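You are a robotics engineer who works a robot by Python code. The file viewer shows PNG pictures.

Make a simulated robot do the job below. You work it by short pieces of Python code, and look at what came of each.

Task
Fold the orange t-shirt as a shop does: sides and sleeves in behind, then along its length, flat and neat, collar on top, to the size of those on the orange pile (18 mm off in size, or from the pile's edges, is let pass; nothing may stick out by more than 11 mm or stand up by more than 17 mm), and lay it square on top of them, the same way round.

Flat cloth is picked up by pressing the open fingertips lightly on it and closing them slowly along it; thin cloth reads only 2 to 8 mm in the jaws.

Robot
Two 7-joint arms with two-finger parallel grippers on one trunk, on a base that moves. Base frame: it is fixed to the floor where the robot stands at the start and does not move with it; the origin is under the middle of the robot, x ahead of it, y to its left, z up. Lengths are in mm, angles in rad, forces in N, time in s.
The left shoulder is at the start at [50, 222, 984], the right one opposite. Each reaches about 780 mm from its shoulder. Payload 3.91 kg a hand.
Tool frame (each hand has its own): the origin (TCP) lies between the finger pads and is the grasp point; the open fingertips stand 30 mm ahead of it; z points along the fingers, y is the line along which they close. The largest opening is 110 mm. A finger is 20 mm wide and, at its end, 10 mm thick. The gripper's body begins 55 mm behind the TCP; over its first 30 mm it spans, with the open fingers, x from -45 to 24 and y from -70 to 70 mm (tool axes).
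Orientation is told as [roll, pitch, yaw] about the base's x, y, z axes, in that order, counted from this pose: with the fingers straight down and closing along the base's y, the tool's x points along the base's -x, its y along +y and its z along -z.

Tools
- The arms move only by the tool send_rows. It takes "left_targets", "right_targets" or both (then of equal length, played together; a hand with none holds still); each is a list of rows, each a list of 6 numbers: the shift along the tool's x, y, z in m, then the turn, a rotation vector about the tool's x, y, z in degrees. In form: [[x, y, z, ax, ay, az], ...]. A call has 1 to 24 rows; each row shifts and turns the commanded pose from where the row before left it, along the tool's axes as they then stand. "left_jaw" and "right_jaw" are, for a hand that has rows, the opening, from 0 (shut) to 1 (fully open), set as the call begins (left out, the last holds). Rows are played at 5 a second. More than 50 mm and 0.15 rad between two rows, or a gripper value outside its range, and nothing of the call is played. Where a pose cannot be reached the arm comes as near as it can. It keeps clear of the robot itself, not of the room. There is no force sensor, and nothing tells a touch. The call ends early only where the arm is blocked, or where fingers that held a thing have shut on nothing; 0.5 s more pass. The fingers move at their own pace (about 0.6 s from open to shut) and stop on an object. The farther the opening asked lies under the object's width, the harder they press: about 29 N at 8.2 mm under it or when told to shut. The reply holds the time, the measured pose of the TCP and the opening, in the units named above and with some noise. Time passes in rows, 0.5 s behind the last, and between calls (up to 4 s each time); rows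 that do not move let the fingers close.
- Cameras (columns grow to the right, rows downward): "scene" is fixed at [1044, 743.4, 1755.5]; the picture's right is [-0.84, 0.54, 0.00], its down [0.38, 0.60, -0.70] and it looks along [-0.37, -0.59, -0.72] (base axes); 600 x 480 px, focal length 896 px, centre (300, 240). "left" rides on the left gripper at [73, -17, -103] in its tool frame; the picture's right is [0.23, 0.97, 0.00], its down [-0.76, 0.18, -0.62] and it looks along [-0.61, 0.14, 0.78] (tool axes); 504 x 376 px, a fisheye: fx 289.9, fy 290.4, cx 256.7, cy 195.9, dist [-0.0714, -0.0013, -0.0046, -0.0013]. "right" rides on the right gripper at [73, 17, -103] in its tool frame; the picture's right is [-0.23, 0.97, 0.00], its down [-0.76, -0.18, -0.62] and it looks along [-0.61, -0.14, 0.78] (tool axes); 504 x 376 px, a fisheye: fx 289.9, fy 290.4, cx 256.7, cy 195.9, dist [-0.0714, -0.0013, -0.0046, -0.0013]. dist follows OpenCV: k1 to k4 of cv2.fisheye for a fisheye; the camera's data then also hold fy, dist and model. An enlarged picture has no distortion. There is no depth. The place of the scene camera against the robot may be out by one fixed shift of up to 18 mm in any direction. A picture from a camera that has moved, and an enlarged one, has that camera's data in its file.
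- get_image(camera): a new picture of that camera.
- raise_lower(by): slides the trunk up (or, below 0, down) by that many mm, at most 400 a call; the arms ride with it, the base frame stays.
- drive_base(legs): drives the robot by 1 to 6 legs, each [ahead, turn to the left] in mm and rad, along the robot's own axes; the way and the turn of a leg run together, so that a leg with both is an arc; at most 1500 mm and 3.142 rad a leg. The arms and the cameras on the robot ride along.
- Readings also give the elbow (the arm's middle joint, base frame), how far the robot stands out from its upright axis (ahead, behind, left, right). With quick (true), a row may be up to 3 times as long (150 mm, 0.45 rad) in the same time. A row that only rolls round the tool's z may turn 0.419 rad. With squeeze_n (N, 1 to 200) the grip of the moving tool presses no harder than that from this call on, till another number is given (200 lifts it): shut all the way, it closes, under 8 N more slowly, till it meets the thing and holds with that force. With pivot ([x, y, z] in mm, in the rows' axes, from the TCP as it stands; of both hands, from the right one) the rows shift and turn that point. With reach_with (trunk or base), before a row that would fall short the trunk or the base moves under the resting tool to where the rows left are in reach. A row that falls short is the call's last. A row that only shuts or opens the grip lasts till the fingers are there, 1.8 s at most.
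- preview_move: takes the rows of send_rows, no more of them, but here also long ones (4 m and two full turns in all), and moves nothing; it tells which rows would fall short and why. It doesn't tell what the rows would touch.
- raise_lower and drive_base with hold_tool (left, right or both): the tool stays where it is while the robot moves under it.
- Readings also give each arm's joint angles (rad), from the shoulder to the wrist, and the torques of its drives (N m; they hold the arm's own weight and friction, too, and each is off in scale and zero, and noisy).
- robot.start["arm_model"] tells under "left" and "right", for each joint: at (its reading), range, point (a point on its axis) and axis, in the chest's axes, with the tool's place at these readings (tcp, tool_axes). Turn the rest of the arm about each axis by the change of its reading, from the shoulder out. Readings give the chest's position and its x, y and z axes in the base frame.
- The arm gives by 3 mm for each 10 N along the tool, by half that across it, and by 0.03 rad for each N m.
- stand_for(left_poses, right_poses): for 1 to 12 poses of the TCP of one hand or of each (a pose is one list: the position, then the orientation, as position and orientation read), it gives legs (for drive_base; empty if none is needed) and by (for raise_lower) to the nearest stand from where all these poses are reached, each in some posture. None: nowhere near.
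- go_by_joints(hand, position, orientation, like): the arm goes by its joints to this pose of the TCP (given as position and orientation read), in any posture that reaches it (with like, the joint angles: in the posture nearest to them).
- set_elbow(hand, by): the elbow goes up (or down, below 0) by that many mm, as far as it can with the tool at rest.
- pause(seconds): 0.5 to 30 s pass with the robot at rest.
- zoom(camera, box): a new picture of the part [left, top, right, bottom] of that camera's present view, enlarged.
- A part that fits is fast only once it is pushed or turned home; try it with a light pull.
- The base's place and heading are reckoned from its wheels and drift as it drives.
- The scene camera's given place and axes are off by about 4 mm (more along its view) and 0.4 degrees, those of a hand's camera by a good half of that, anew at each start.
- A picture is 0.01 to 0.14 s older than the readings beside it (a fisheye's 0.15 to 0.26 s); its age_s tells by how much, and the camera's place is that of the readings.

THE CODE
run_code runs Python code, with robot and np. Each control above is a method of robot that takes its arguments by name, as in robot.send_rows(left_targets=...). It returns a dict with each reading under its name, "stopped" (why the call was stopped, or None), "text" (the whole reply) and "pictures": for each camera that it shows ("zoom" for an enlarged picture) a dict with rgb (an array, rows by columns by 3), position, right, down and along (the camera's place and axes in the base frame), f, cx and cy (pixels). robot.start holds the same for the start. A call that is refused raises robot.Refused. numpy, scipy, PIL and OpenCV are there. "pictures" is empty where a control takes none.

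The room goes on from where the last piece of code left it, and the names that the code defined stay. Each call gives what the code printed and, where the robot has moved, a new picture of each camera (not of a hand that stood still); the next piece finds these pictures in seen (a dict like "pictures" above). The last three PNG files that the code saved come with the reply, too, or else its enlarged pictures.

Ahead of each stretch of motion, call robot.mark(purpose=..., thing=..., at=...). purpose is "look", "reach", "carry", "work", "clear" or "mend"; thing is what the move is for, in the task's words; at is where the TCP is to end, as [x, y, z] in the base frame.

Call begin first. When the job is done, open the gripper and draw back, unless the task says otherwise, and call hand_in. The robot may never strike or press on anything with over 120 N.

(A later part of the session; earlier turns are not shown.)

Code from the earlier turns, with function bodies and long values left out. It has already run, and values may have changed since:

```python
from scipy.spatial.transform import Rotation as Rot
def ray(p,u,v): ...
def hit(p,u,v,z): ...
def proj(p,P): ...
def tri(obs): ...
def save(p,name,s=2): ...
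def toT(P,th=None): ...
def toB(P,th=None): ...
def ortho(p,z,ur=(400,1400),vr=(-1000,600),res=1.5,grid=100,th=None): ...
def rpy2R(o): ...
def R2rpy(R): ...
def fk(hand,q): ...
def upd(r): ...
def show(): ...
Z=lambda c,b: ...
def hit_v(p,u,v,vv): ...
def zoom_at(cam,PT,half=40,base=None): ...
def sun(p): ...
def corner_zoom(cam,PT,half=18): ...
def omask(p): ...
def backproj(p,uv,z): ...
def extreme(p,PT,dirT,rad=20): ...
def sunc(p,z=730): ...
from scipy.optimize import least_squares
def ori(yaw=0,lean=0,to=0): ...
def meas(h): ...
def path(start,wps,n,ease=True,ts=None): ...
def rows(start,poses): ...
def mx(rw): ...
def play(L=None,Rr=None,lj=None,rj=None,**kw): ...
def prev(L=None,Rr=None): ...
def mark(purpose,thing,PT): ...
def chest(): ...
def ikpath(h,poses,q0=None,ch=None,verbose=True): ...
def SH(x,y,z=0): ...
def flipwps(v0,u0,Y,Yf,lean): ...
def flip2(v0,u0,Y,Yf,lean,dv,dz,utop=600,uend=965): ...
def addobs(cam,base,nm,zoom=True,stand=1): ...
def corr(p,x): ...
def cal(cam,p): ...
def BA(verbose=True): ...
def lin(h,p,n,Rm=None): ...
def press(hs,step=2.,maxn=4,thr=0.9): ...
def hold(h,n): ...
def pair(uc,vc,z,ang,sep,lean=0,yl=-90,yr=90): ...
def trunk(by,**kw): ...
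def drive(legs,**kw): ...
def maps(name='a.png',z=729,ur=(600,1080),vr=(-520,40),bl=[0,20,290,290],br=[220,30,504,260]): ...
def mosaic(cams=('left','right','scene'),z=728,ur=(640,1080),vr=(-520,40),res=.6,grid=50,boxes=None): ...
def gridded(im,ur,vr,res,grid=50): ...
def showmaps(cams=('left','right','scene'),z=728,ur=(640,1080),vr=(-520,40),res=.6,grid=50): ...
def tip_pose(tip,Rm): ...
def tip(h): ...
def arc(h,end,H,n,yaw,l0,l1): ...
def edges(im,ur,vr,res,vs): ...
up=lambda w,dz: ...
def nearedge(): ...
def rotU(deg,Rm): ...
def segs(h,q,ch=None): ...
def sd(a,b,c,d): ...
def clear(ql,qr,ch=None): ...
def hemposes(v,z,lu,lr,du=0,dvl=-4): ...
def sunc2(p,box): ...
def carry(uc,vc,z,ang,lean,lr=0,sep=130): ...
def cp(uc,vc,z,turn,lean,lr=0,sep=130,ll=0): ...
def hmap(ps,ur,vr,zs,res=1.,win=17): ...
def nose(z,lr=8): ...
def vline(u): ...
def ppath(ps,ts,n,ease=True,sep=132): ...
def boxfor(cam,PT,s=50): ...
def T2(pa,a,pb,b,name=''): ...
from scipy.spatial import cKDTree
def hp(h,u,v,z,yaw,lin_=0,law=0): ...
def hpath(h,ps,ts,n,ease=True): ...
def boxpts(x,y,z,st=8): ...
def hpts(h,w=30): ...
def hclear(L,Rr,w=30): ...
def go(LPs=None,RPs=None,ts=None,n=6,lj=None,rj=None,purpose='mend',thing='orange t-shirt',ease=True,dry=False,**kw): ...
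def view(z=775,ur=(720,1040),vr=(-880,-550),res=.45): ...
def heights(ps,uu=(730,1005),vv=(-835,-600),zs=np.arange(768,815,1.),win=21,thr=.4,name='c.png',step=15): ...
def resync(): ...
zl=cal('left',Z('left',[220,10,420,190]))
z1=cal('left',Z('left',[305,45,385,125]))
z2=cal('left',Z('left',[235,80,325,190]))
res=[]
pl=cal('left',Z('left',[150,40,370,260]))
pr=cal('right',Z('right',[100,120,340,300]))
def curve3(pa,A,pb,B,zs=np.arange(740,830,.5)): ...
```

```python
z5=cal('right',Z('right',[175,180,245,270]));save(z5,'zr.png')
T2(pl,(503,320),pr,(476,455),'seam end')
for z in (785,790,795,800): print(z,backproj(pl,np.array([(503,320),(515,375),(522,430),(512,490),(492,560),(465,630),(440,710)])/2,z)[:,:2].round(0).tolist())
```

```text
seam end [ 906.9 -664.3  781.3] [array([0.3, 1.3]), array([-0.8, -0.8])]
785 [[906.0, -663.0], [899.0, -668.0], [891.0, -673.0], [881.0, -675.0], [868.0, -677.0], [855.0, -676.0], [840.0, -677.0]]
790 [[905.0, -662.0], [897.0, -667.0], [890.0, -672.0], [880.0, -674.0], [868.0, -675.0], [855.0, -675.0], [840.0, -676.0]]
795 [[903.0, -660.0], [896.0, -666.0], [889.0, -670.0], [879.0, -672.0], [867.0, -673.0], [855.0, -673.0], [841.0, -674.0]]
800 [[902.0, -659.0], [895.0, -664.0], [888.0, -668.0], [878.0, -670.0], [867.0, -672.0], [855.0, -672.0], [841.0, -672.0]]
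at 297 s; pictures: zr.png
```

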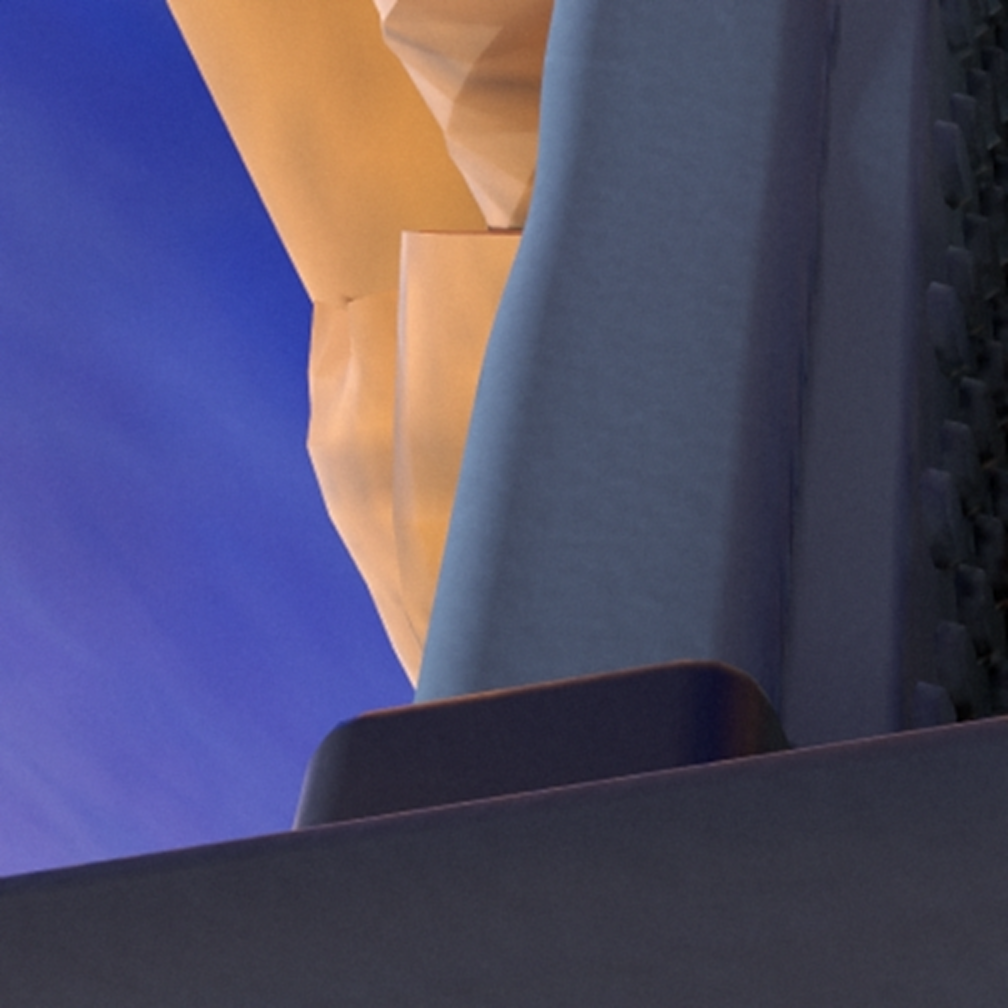

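```python
r=go([[884,-668,797,-165,3,32],[894,-670,777.5,-165,2,32]],None,n=5,lj=34,purpose='reach',thing='left hem corner of the orange t-shirt')
if r and not r['stopped']:
    r=play(hold('left',8),None,lj=0,squeeze_n=7)
pl=cal('left',Z('left',[150,40,370,260]));save(pl,'zl.png')
pr=cal('right',Z('right',[100,120,340,300]));save(pr,'zr.png')
```

```text
left max step (np.float64(15.7), np.float64(0.016)) hand clearance 22
every row is in reach
left T [ 877.5 -669.4  803.1] err [-0.6 -0.4  0.2] ang 0.25 w 32.7 tq [13.51, -1.08, 6.13, 1.62, -0.48, 0.02, 0.1]
left T [ 877.4 -669.2  803.5] err [-0.7 -0.2  0.6] ang 0.25 w 3.6 tq [12.67, -1.45, 5.44, 1.17, -0.45, 0.06, 0.03]
at 302 s; pictures: scene, left, zl.png, zr.png
```

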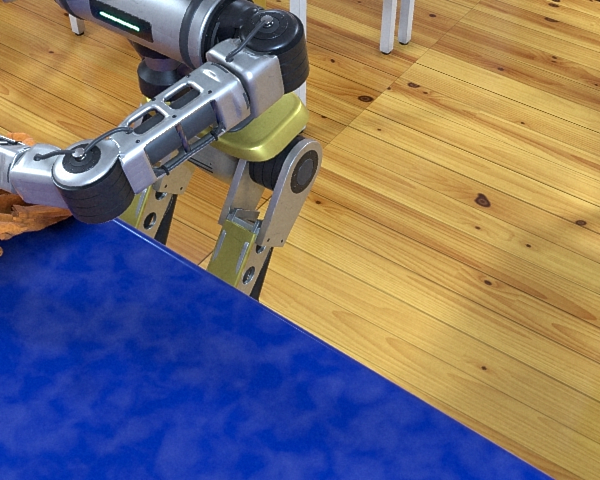

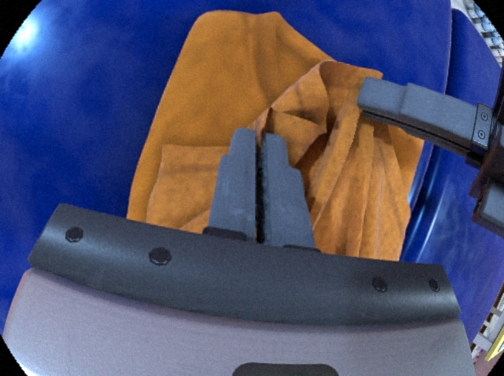

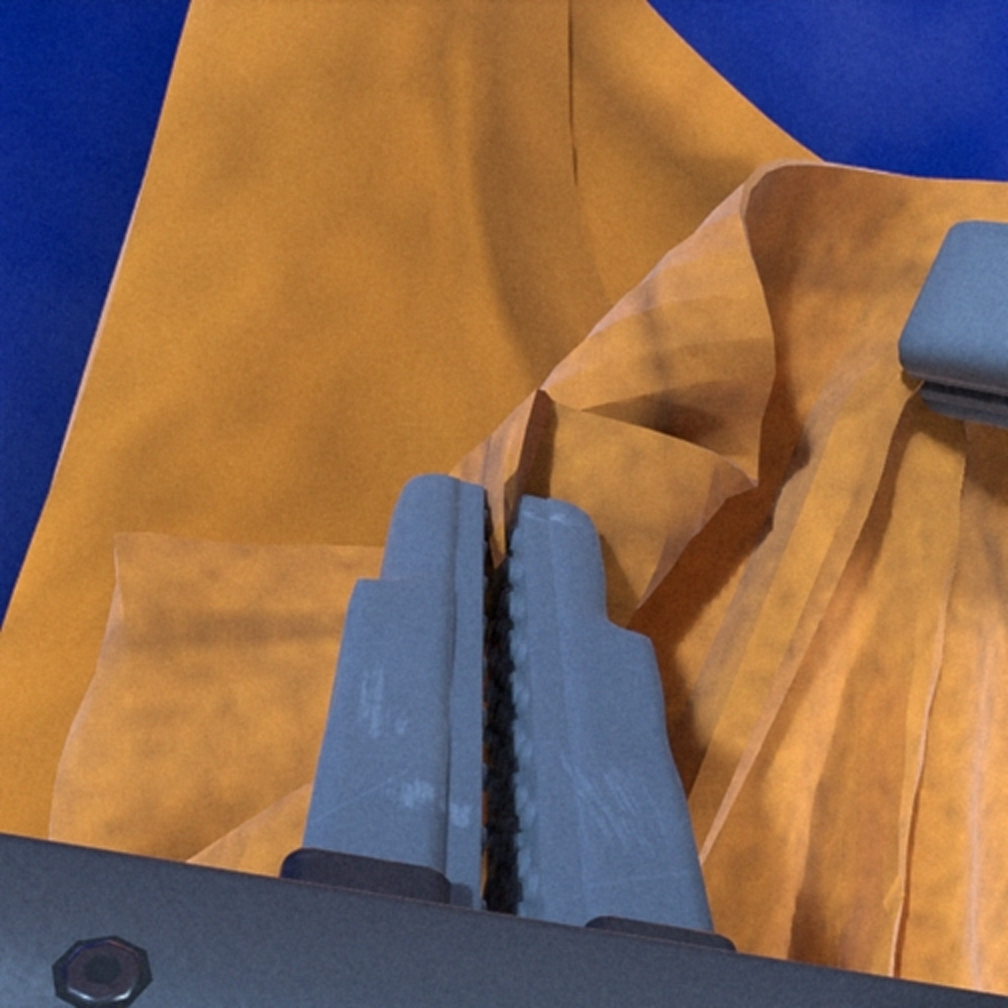

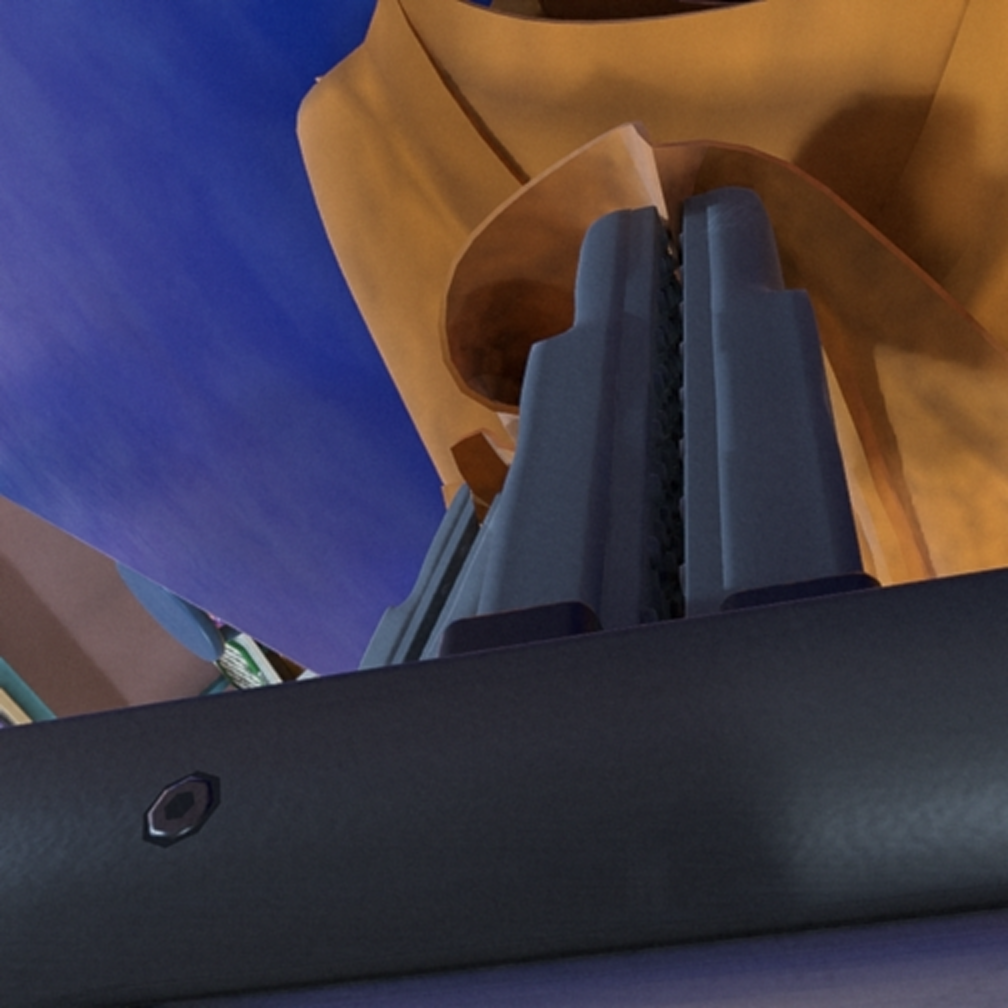

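```python
z1=cal('left',Z('left',[310,90,470,270]));save(z1,'zl.png')
z2=cal('right',Z('right',[280,70,470,240]));save(z2,'zr.png')
view(768,(780,1000),(-880,-660),.3)
```

```text
at 302 s; pictures: zl.png, zr.png, c.png
```

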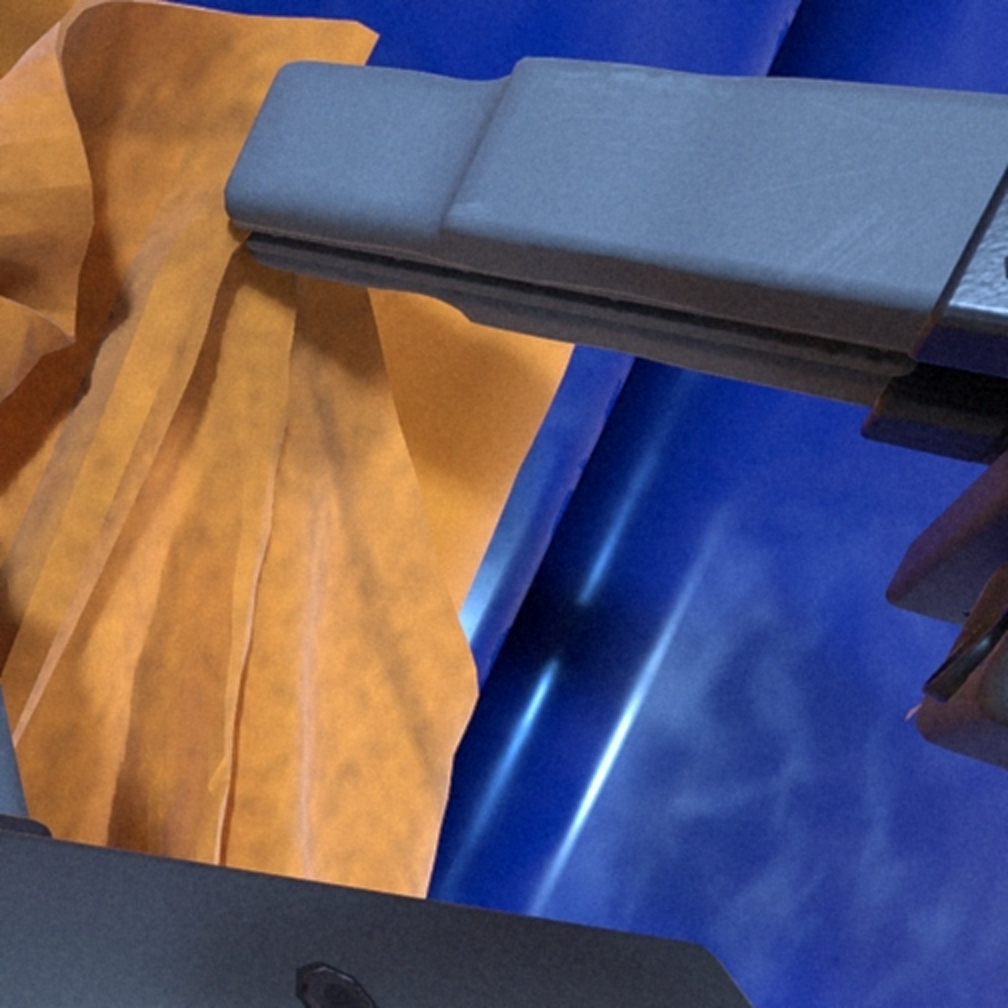

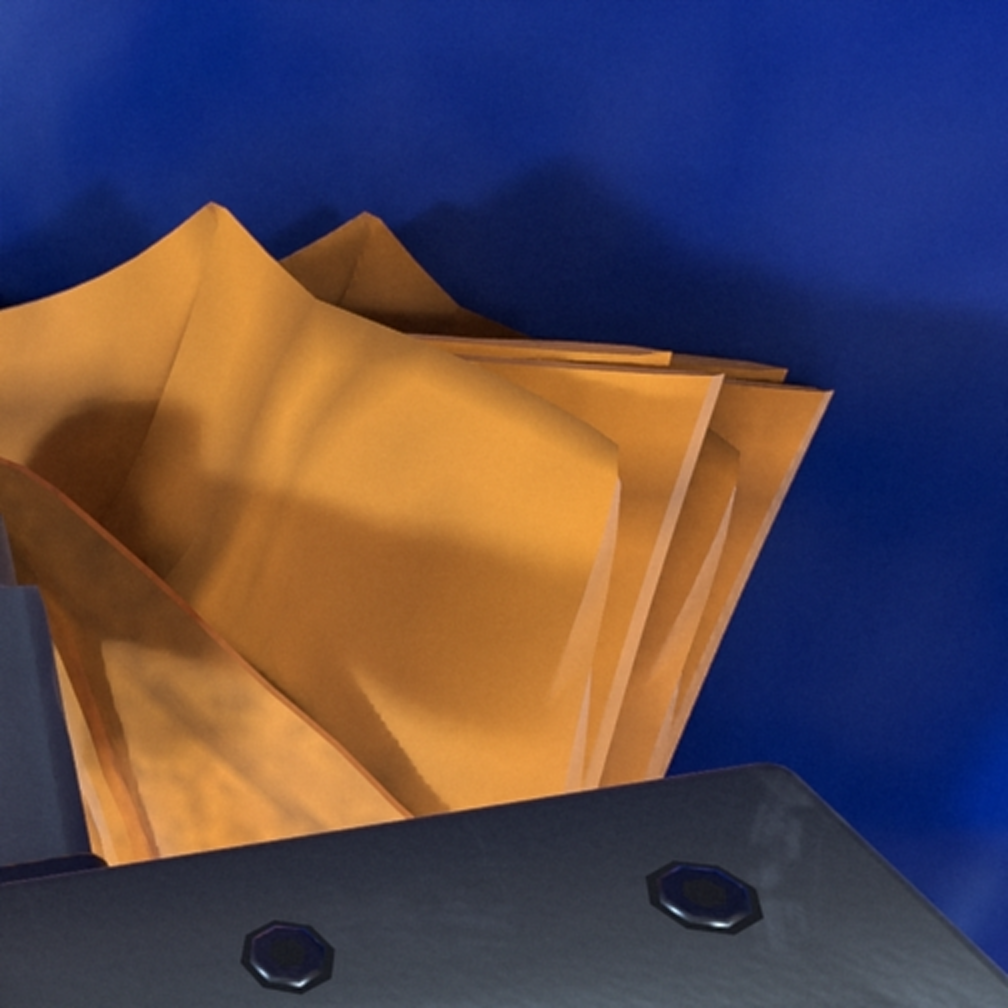

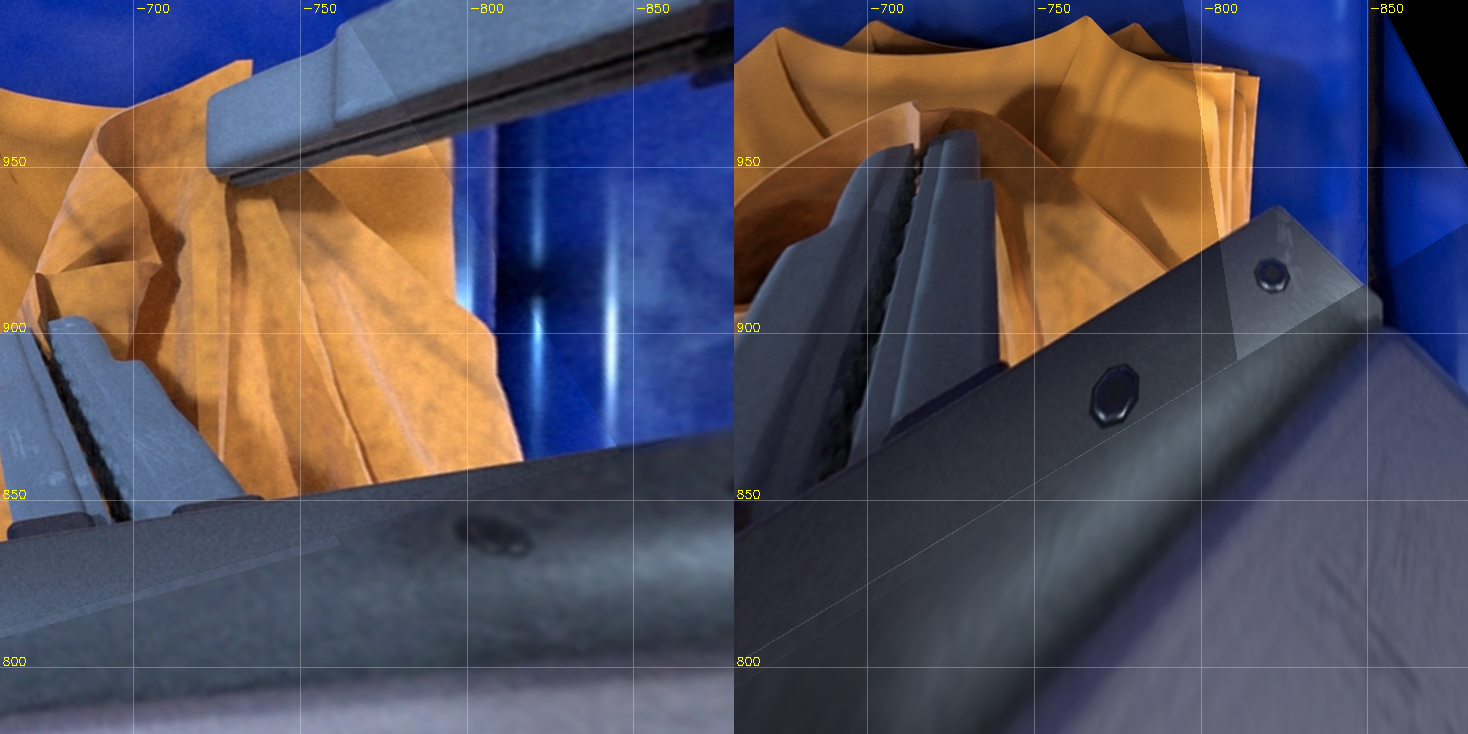

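```python
r=go([[898,-655,795,-168,8,32],[935,-478,790,-180,35,25]],[[953,-720,780,180,35,2],[962,-622,786,180,22,5]],ts=[0,1,4],n=12,lj=0,rj=0,purpose='work',thing='orange t-shirt',squeeze_n=20)
view(768,(740,1020),(-860,-440),.55)
```

```text
left max step (np.float64(30.3), np.float64(0.074)) right max step (np.float64(17.7), np.float64(0.04)) hand clearance 22
every row is in reach
left T [ 924.3 -467.3  813.5] err [-0.3 -6.5  1.2] ang 1.23 w 3.6 tq [13.28, 6.42, 5.18, -0.89, -0.78, -1.15, -0.06]
right T [ 958.3 -626.8  814.8] err [-1.3  6.5  1.1] ang 1.22 w 2.3 tq [14.21, 8.5, 5.47, -4.23, -2.57, -1.03, -0.11]
at 305 s; pictures: scene, right, left, c.png
```

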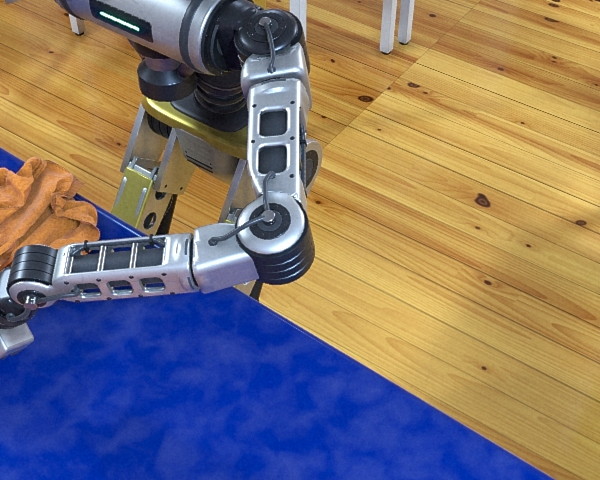

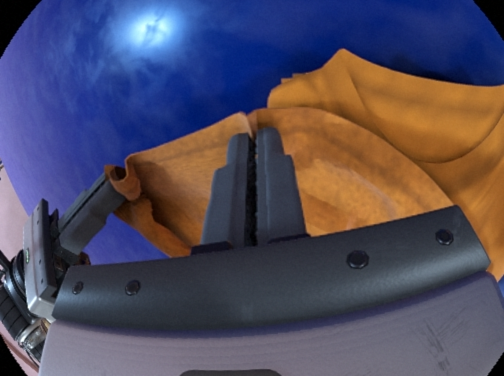

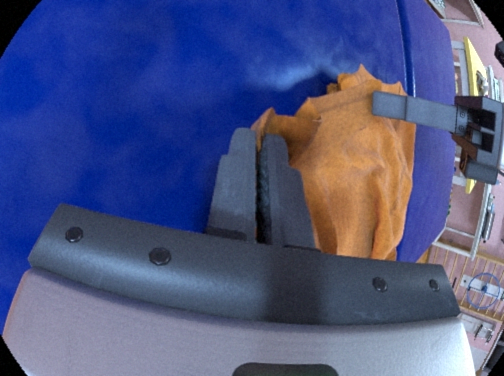

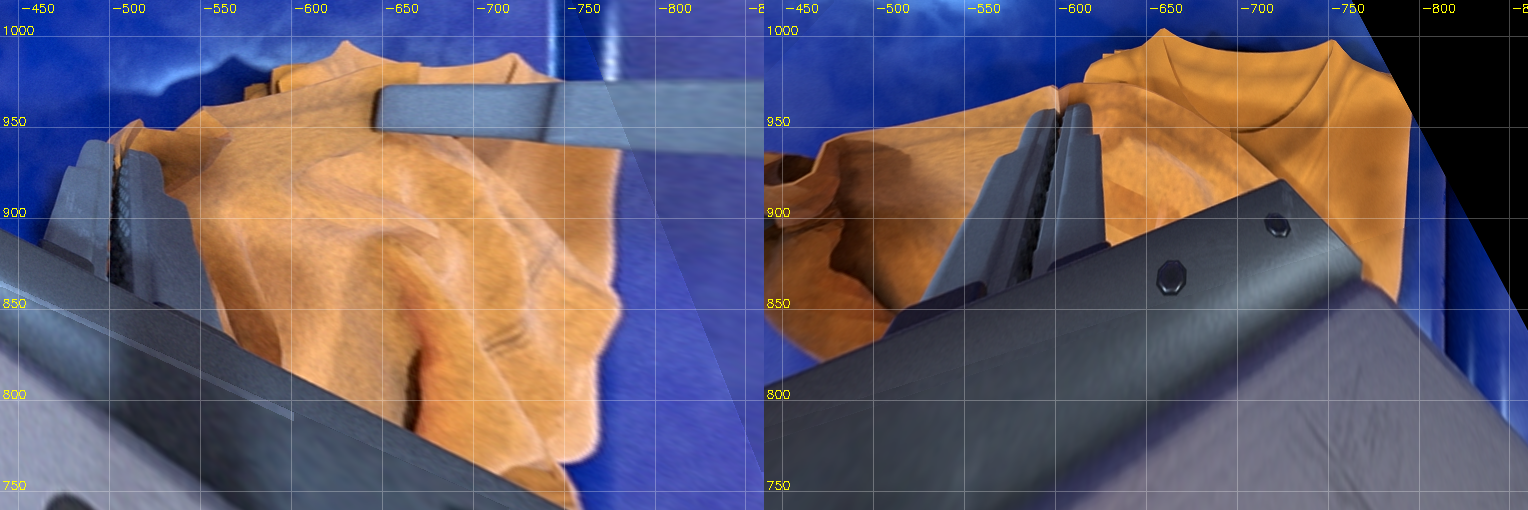

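```python
z1=cal('left',Z('left',[330,90,440,230]));save(z1,'zl.png')
z2=cal('right',Z('right',[70,130,200,260]));save(z2,'zr.png')
z3=cal('left',Z('left',[225,75,345,195]));save(z3,'c.png')
```

```text
at 305 s; pictures: zl.png, zr.png, c.png
```

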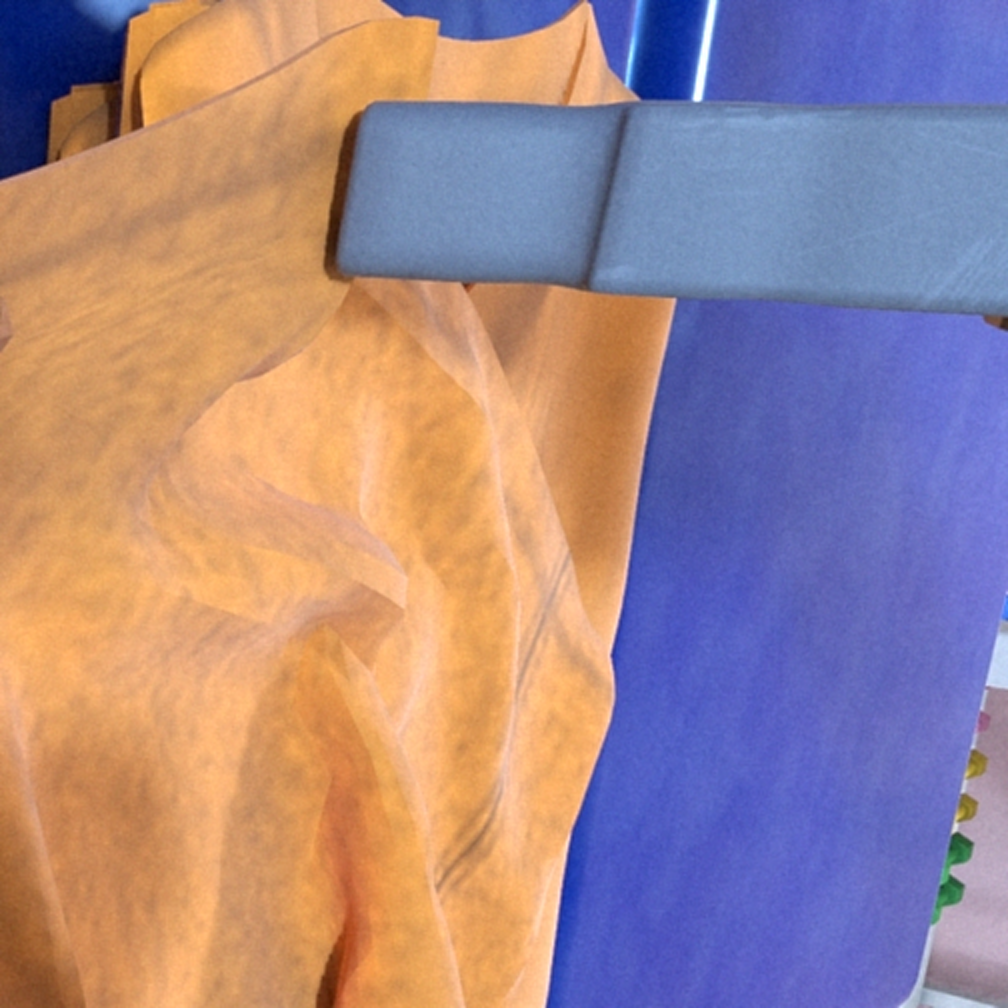

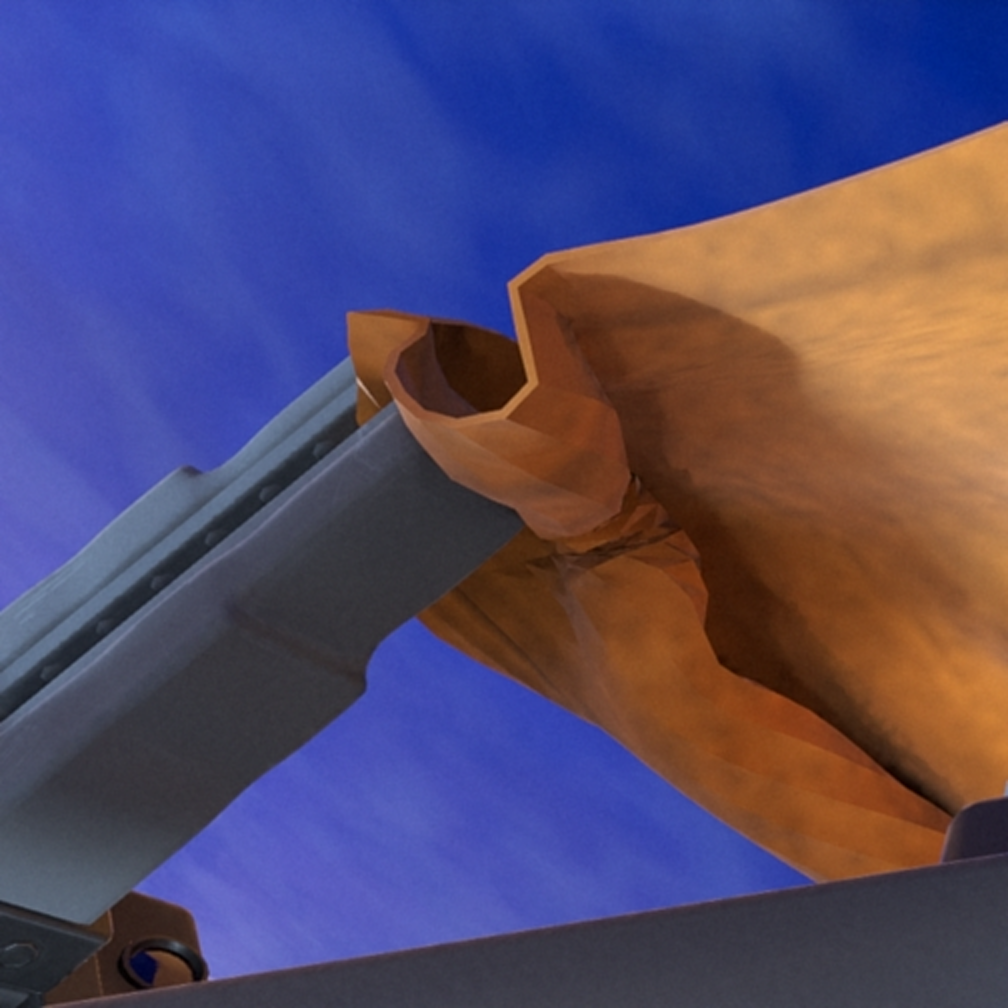

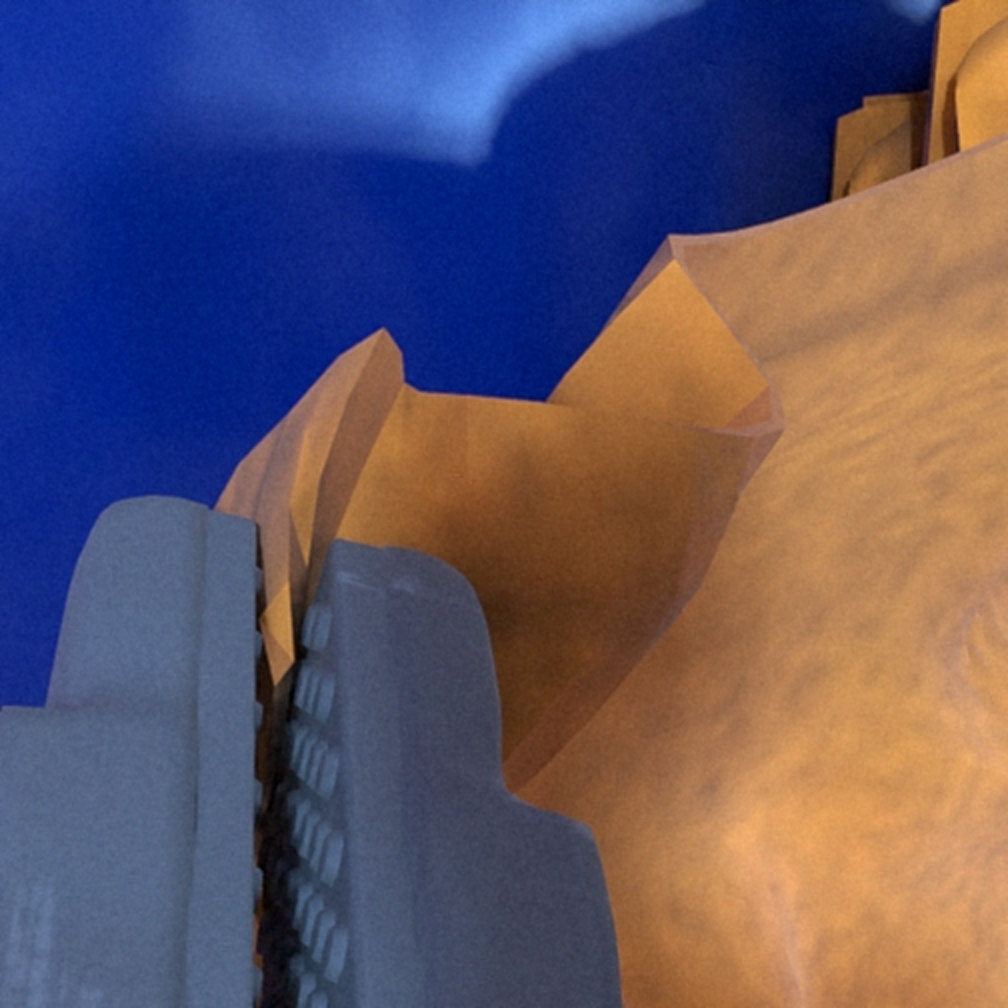

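```python
r=go([[935,-480,782,-180,35,25],[935,-468,748,-180,35,25]],None,ts=[0,1,2],n=8,lj=0,purpose='mend',thing='left hem corner of the orange t-shirt',squeeze_n=2)
z2=cal('right',Z('right',[60,110,260,290]));save(z2,'zr.png')
z3=cal('left',Z('left',[200,55,400,235]));save(z3,'zl.png')
```

```text
left max step (np.float64(11.0), np.float64(0.0)) hand clearance 101
every row is in reach
left T [ 924.5 -450.8  770.4] err [-0.1 -0.   0.1] ang 0.39 w 3.6 tq [12.72, 1.8, 6.37, 1.35, 0.15, 0.44, 0.03]
at 307 s; pictures: scene, right, left, zr.png, zl.png
```

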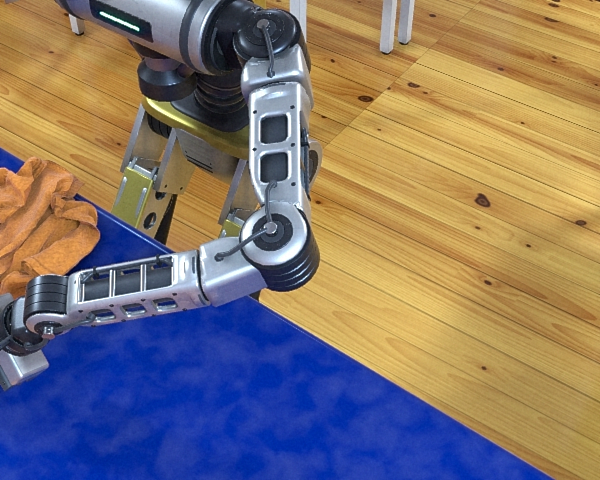

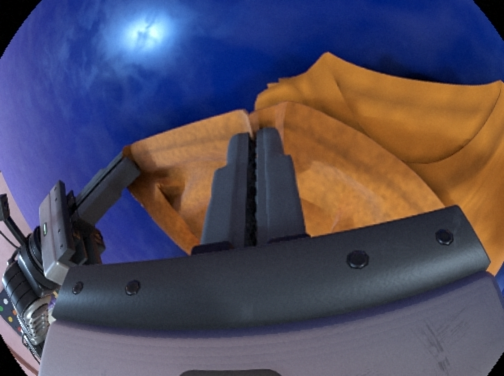

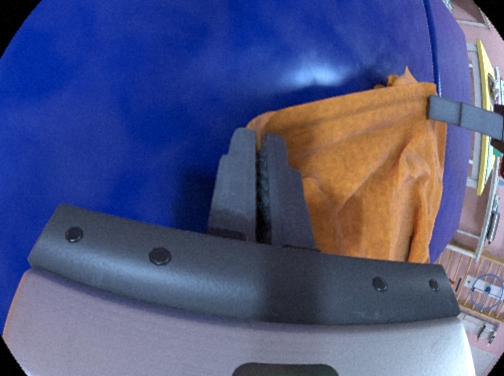

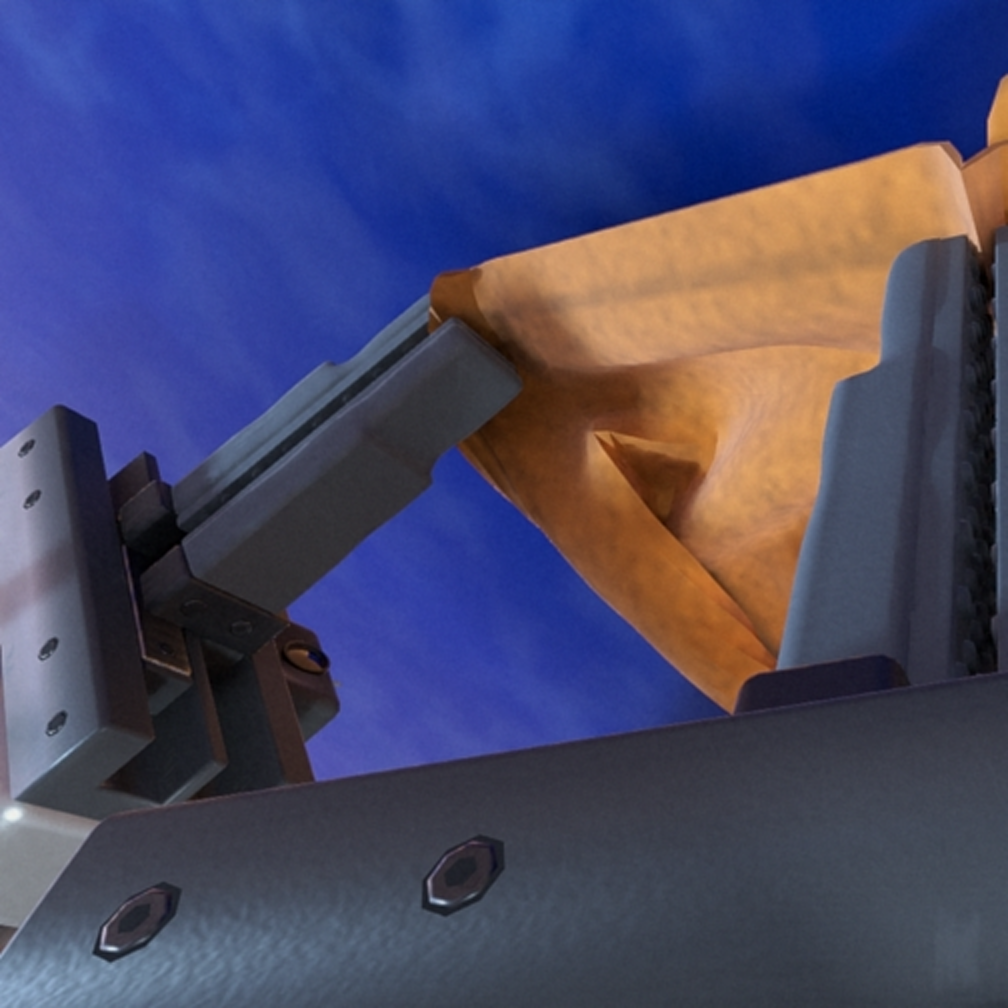

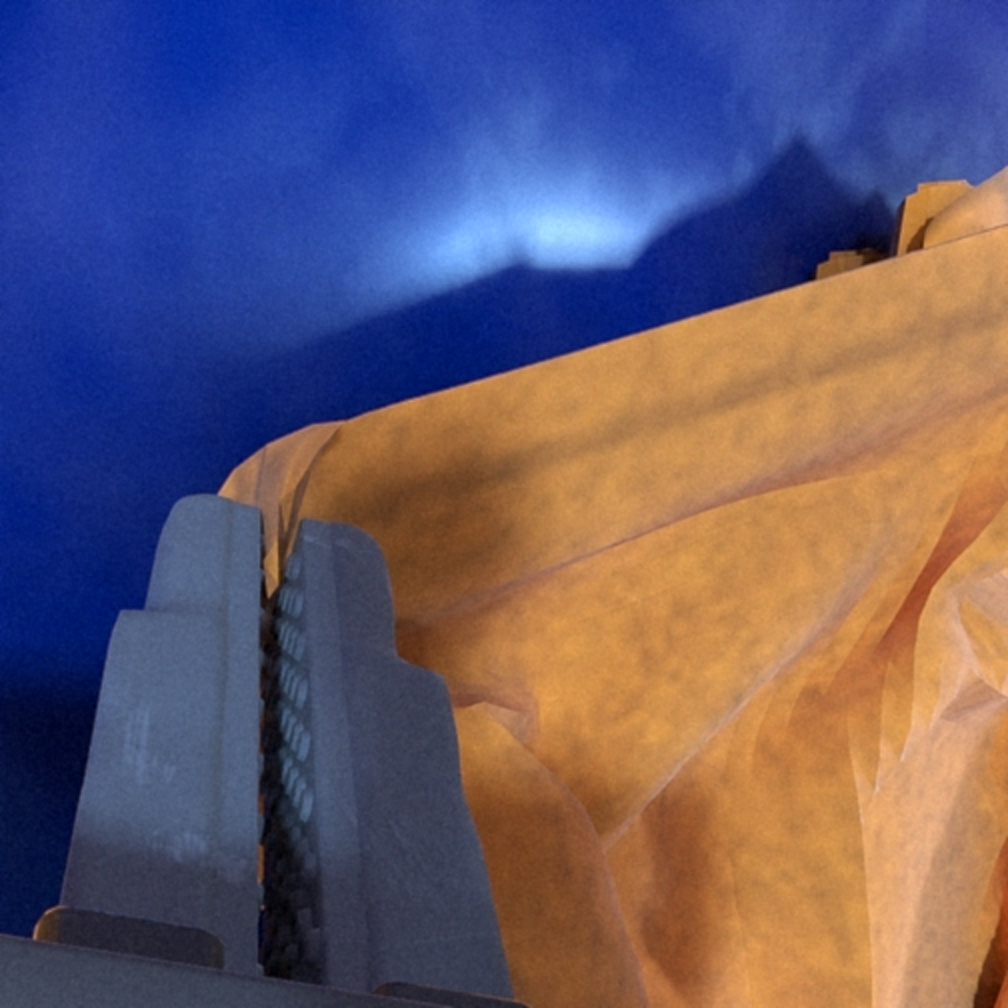

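```python
plA=cal('left',Z('left',[350,90,470,260]))
r=go([[935,-474,750,-180,35,25],[935,-474,750,-180,35,25],[935,-474,750,-180,35,25]],[[962,-622,786,180,22,5],[955,-640,822,178,18,10],[850,-735,828,160,5,28]],ts=[0,1,2.2,5],n=12,lj=0,rj=34,purpose='reach',thing='right hem corner of the orange t-shirt',squeeze_n=20)
pr=cal('right',Z('right',[140,40,380,260]));save(pr,'zr.png')
pl=cal('left',Z('left',[350,90,470,260]));save(pl,'zl.png')
view(775,(760,980),(-850,-630),.3)
```

```text
left max step (np.float64(2.6), np.float64(0.0)) right max step (np.float64(27.4), np.float64(0.083)) hand clearance 99
every row is in reach
left T [ 924.5 -456.9  772. ] err [-0.1 -0.1 -0.3] ang 0.26 w 2.6 tq [13.39, 0.8, 6.25, 1.83, 0.07, 0.6, -0.03]
right T [ 836.5 -738.   854.7] err [ 0.6 -0.4  0.3] ang 0.17 w 34.3 tq [7.85, -0.91, 7.33, -0.45, -0.6, 0.18, -0.1]
at 310 s; pictures: scene, right, left, zr.png, zl.png, c.png
```

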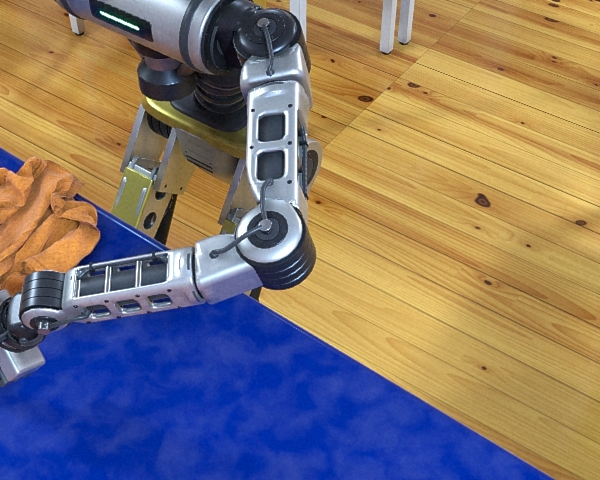

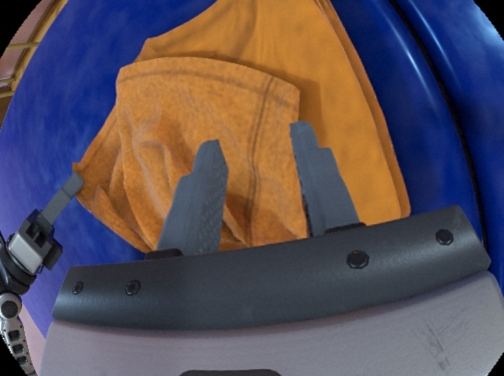

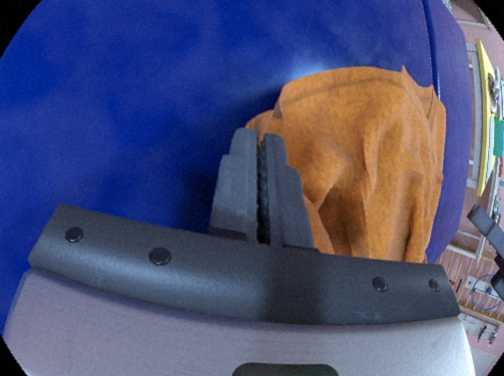

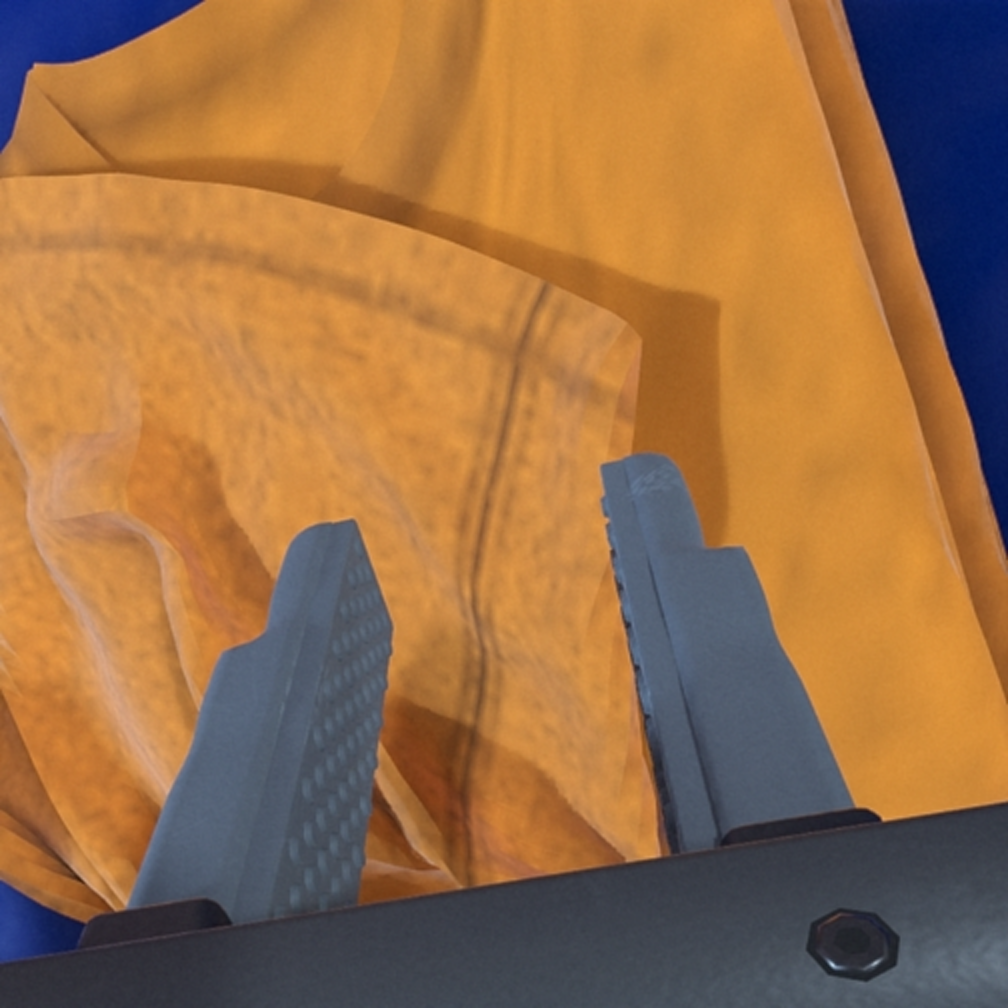

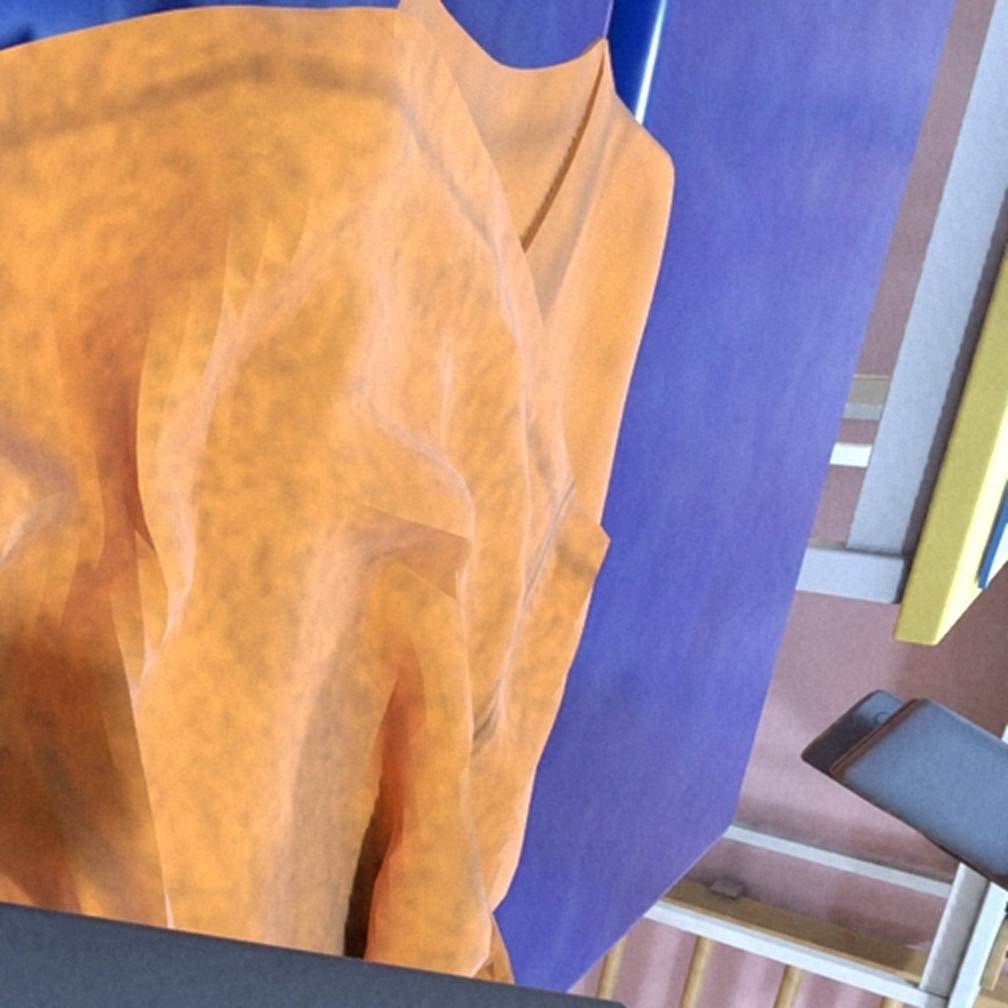

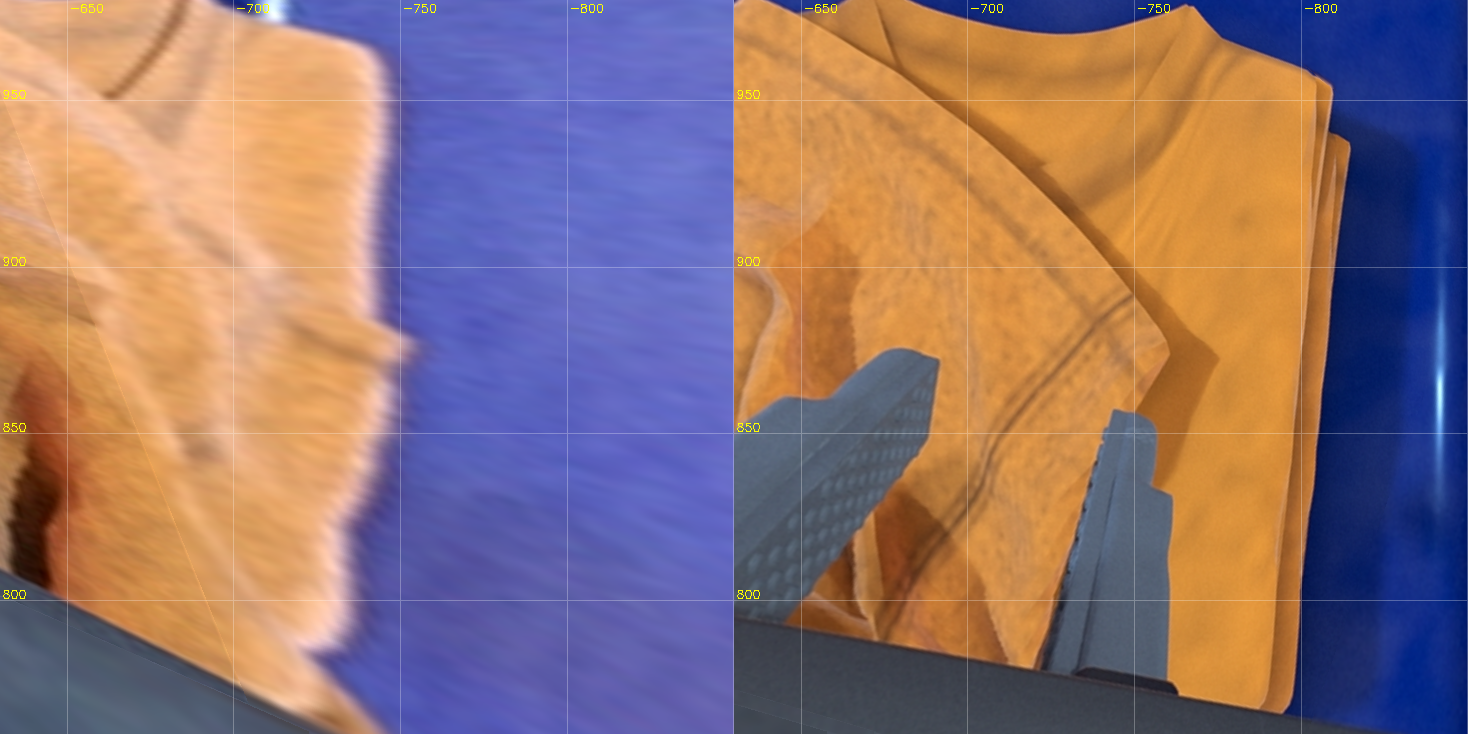

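```python
T2(pr,(547,284),pl,(574,480),'seam end');T2(pr,(641,340),pl,(608,541),'fold corner');T2(pr,(522,358),pl,(552,540),'stitch x')
for z in (765,770,775): print(z,backproj(pr,np.array([(547,284),(522,358),(497,450),(478,560),(641,340),(635,450)])/2,z)[:,:2].round(0).tolist())
```

```text
seam end [ 892.8 -747.9  767. ] [array([0.2, 0.9]), array([ 0.3, -0.6])]
fold corner [ 874.8 -760.5  773. ] [array([-0.6, -2.6]), array([-0.8,  1.8])]
stitch x [ 881.3 -737.1  768.4] [array([1.3, 5.4]), array([ 1.8, -4. ])]
765 [[894.0, -748.0], [884.0, -737.0], [871.0, -724.0], [852.0, -709.0], [875.0, -759.0], [857.0, -749.0]]
770 [[892.0, -749.0], [883.0, -738.0], [870.0, -725.0], [852.0, -711.0], [874.0, -760.0], [857.0, -750.0]]
775 [[891.0, -749.0], [882.0, -739.0], [869.0, -727.0], [852.0, -713.0], [874.0, -761.0], [857.0, -751.0]]
at 310 s; pictures: none, as the robot has not moved
```

```python
def angs(h,Rm,x0):
    f=lambda x:Rot.from_matrix(hp(h,0,0,0,*x)[1].T@Rm).as_rotvec()
    return [float(a) for a in least_squares(f,x0).x]
def tilt(h,yaw,fwd,side=0):
    # hand at heading yaw, leaning fwd (as law) and side (as lean_in) in its own heading frame
    base=180 if h=='right' else -180
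    Rm=Rot.from_euler('z',yaw-base,degrees=True).as_matrix()@hp(h,0,0,0,base,side,fwd)[1]
    return angs(h,Rm,[yaw,side,fwd])
a=tilt('right',136,20);print(np.round(a,1),hp('right',0,0,0,*a)[1].round(2))
r=go(None,[[874,-730,792]+a,[883,-737.5,767]+a],ts=[0,2,3],n=7,rj=32,purpose='reach',thing='right hem corner of the orange t-shirt')
if r and not r['stopped']:
    r=play(None,hold('right',8),rj=0,squeeze_n=7)
pr=cal('right',Z('right',[150,40,370,260]));save(pr,'zr.png')
```

```text
[137.8 -13.7  14.7] [[ 0.68 -0.69  0.25]
 [-0.65 -0.72 -0.24]
 [ 0.34  0.   -0.94]]
right max step (np.float64(13.9), np.float64(0.169)) hand clearance 146
every row is in reach
Traceback (most recent call last):
  File "code170", line 10, in <module>
    r=go(None,[[874,-730,792]+a,[883,-737.5,767]+a],ts=[0,2,3],n=7,rj=32,purpose='reach',thing='right hem corner of the orange t-shirt')
  File "code97", line 14, in go
    r=play(L,Rr,lj,rj,**kw)
  File "code15", line 38, in play
    r=upd(robot.send_rows(**a))
          ~~~~~~~~~~~~~~~^^^^^
Refused: row 2 steps farther than a row can; nothing moved
at 310 s; pictures: scene
```

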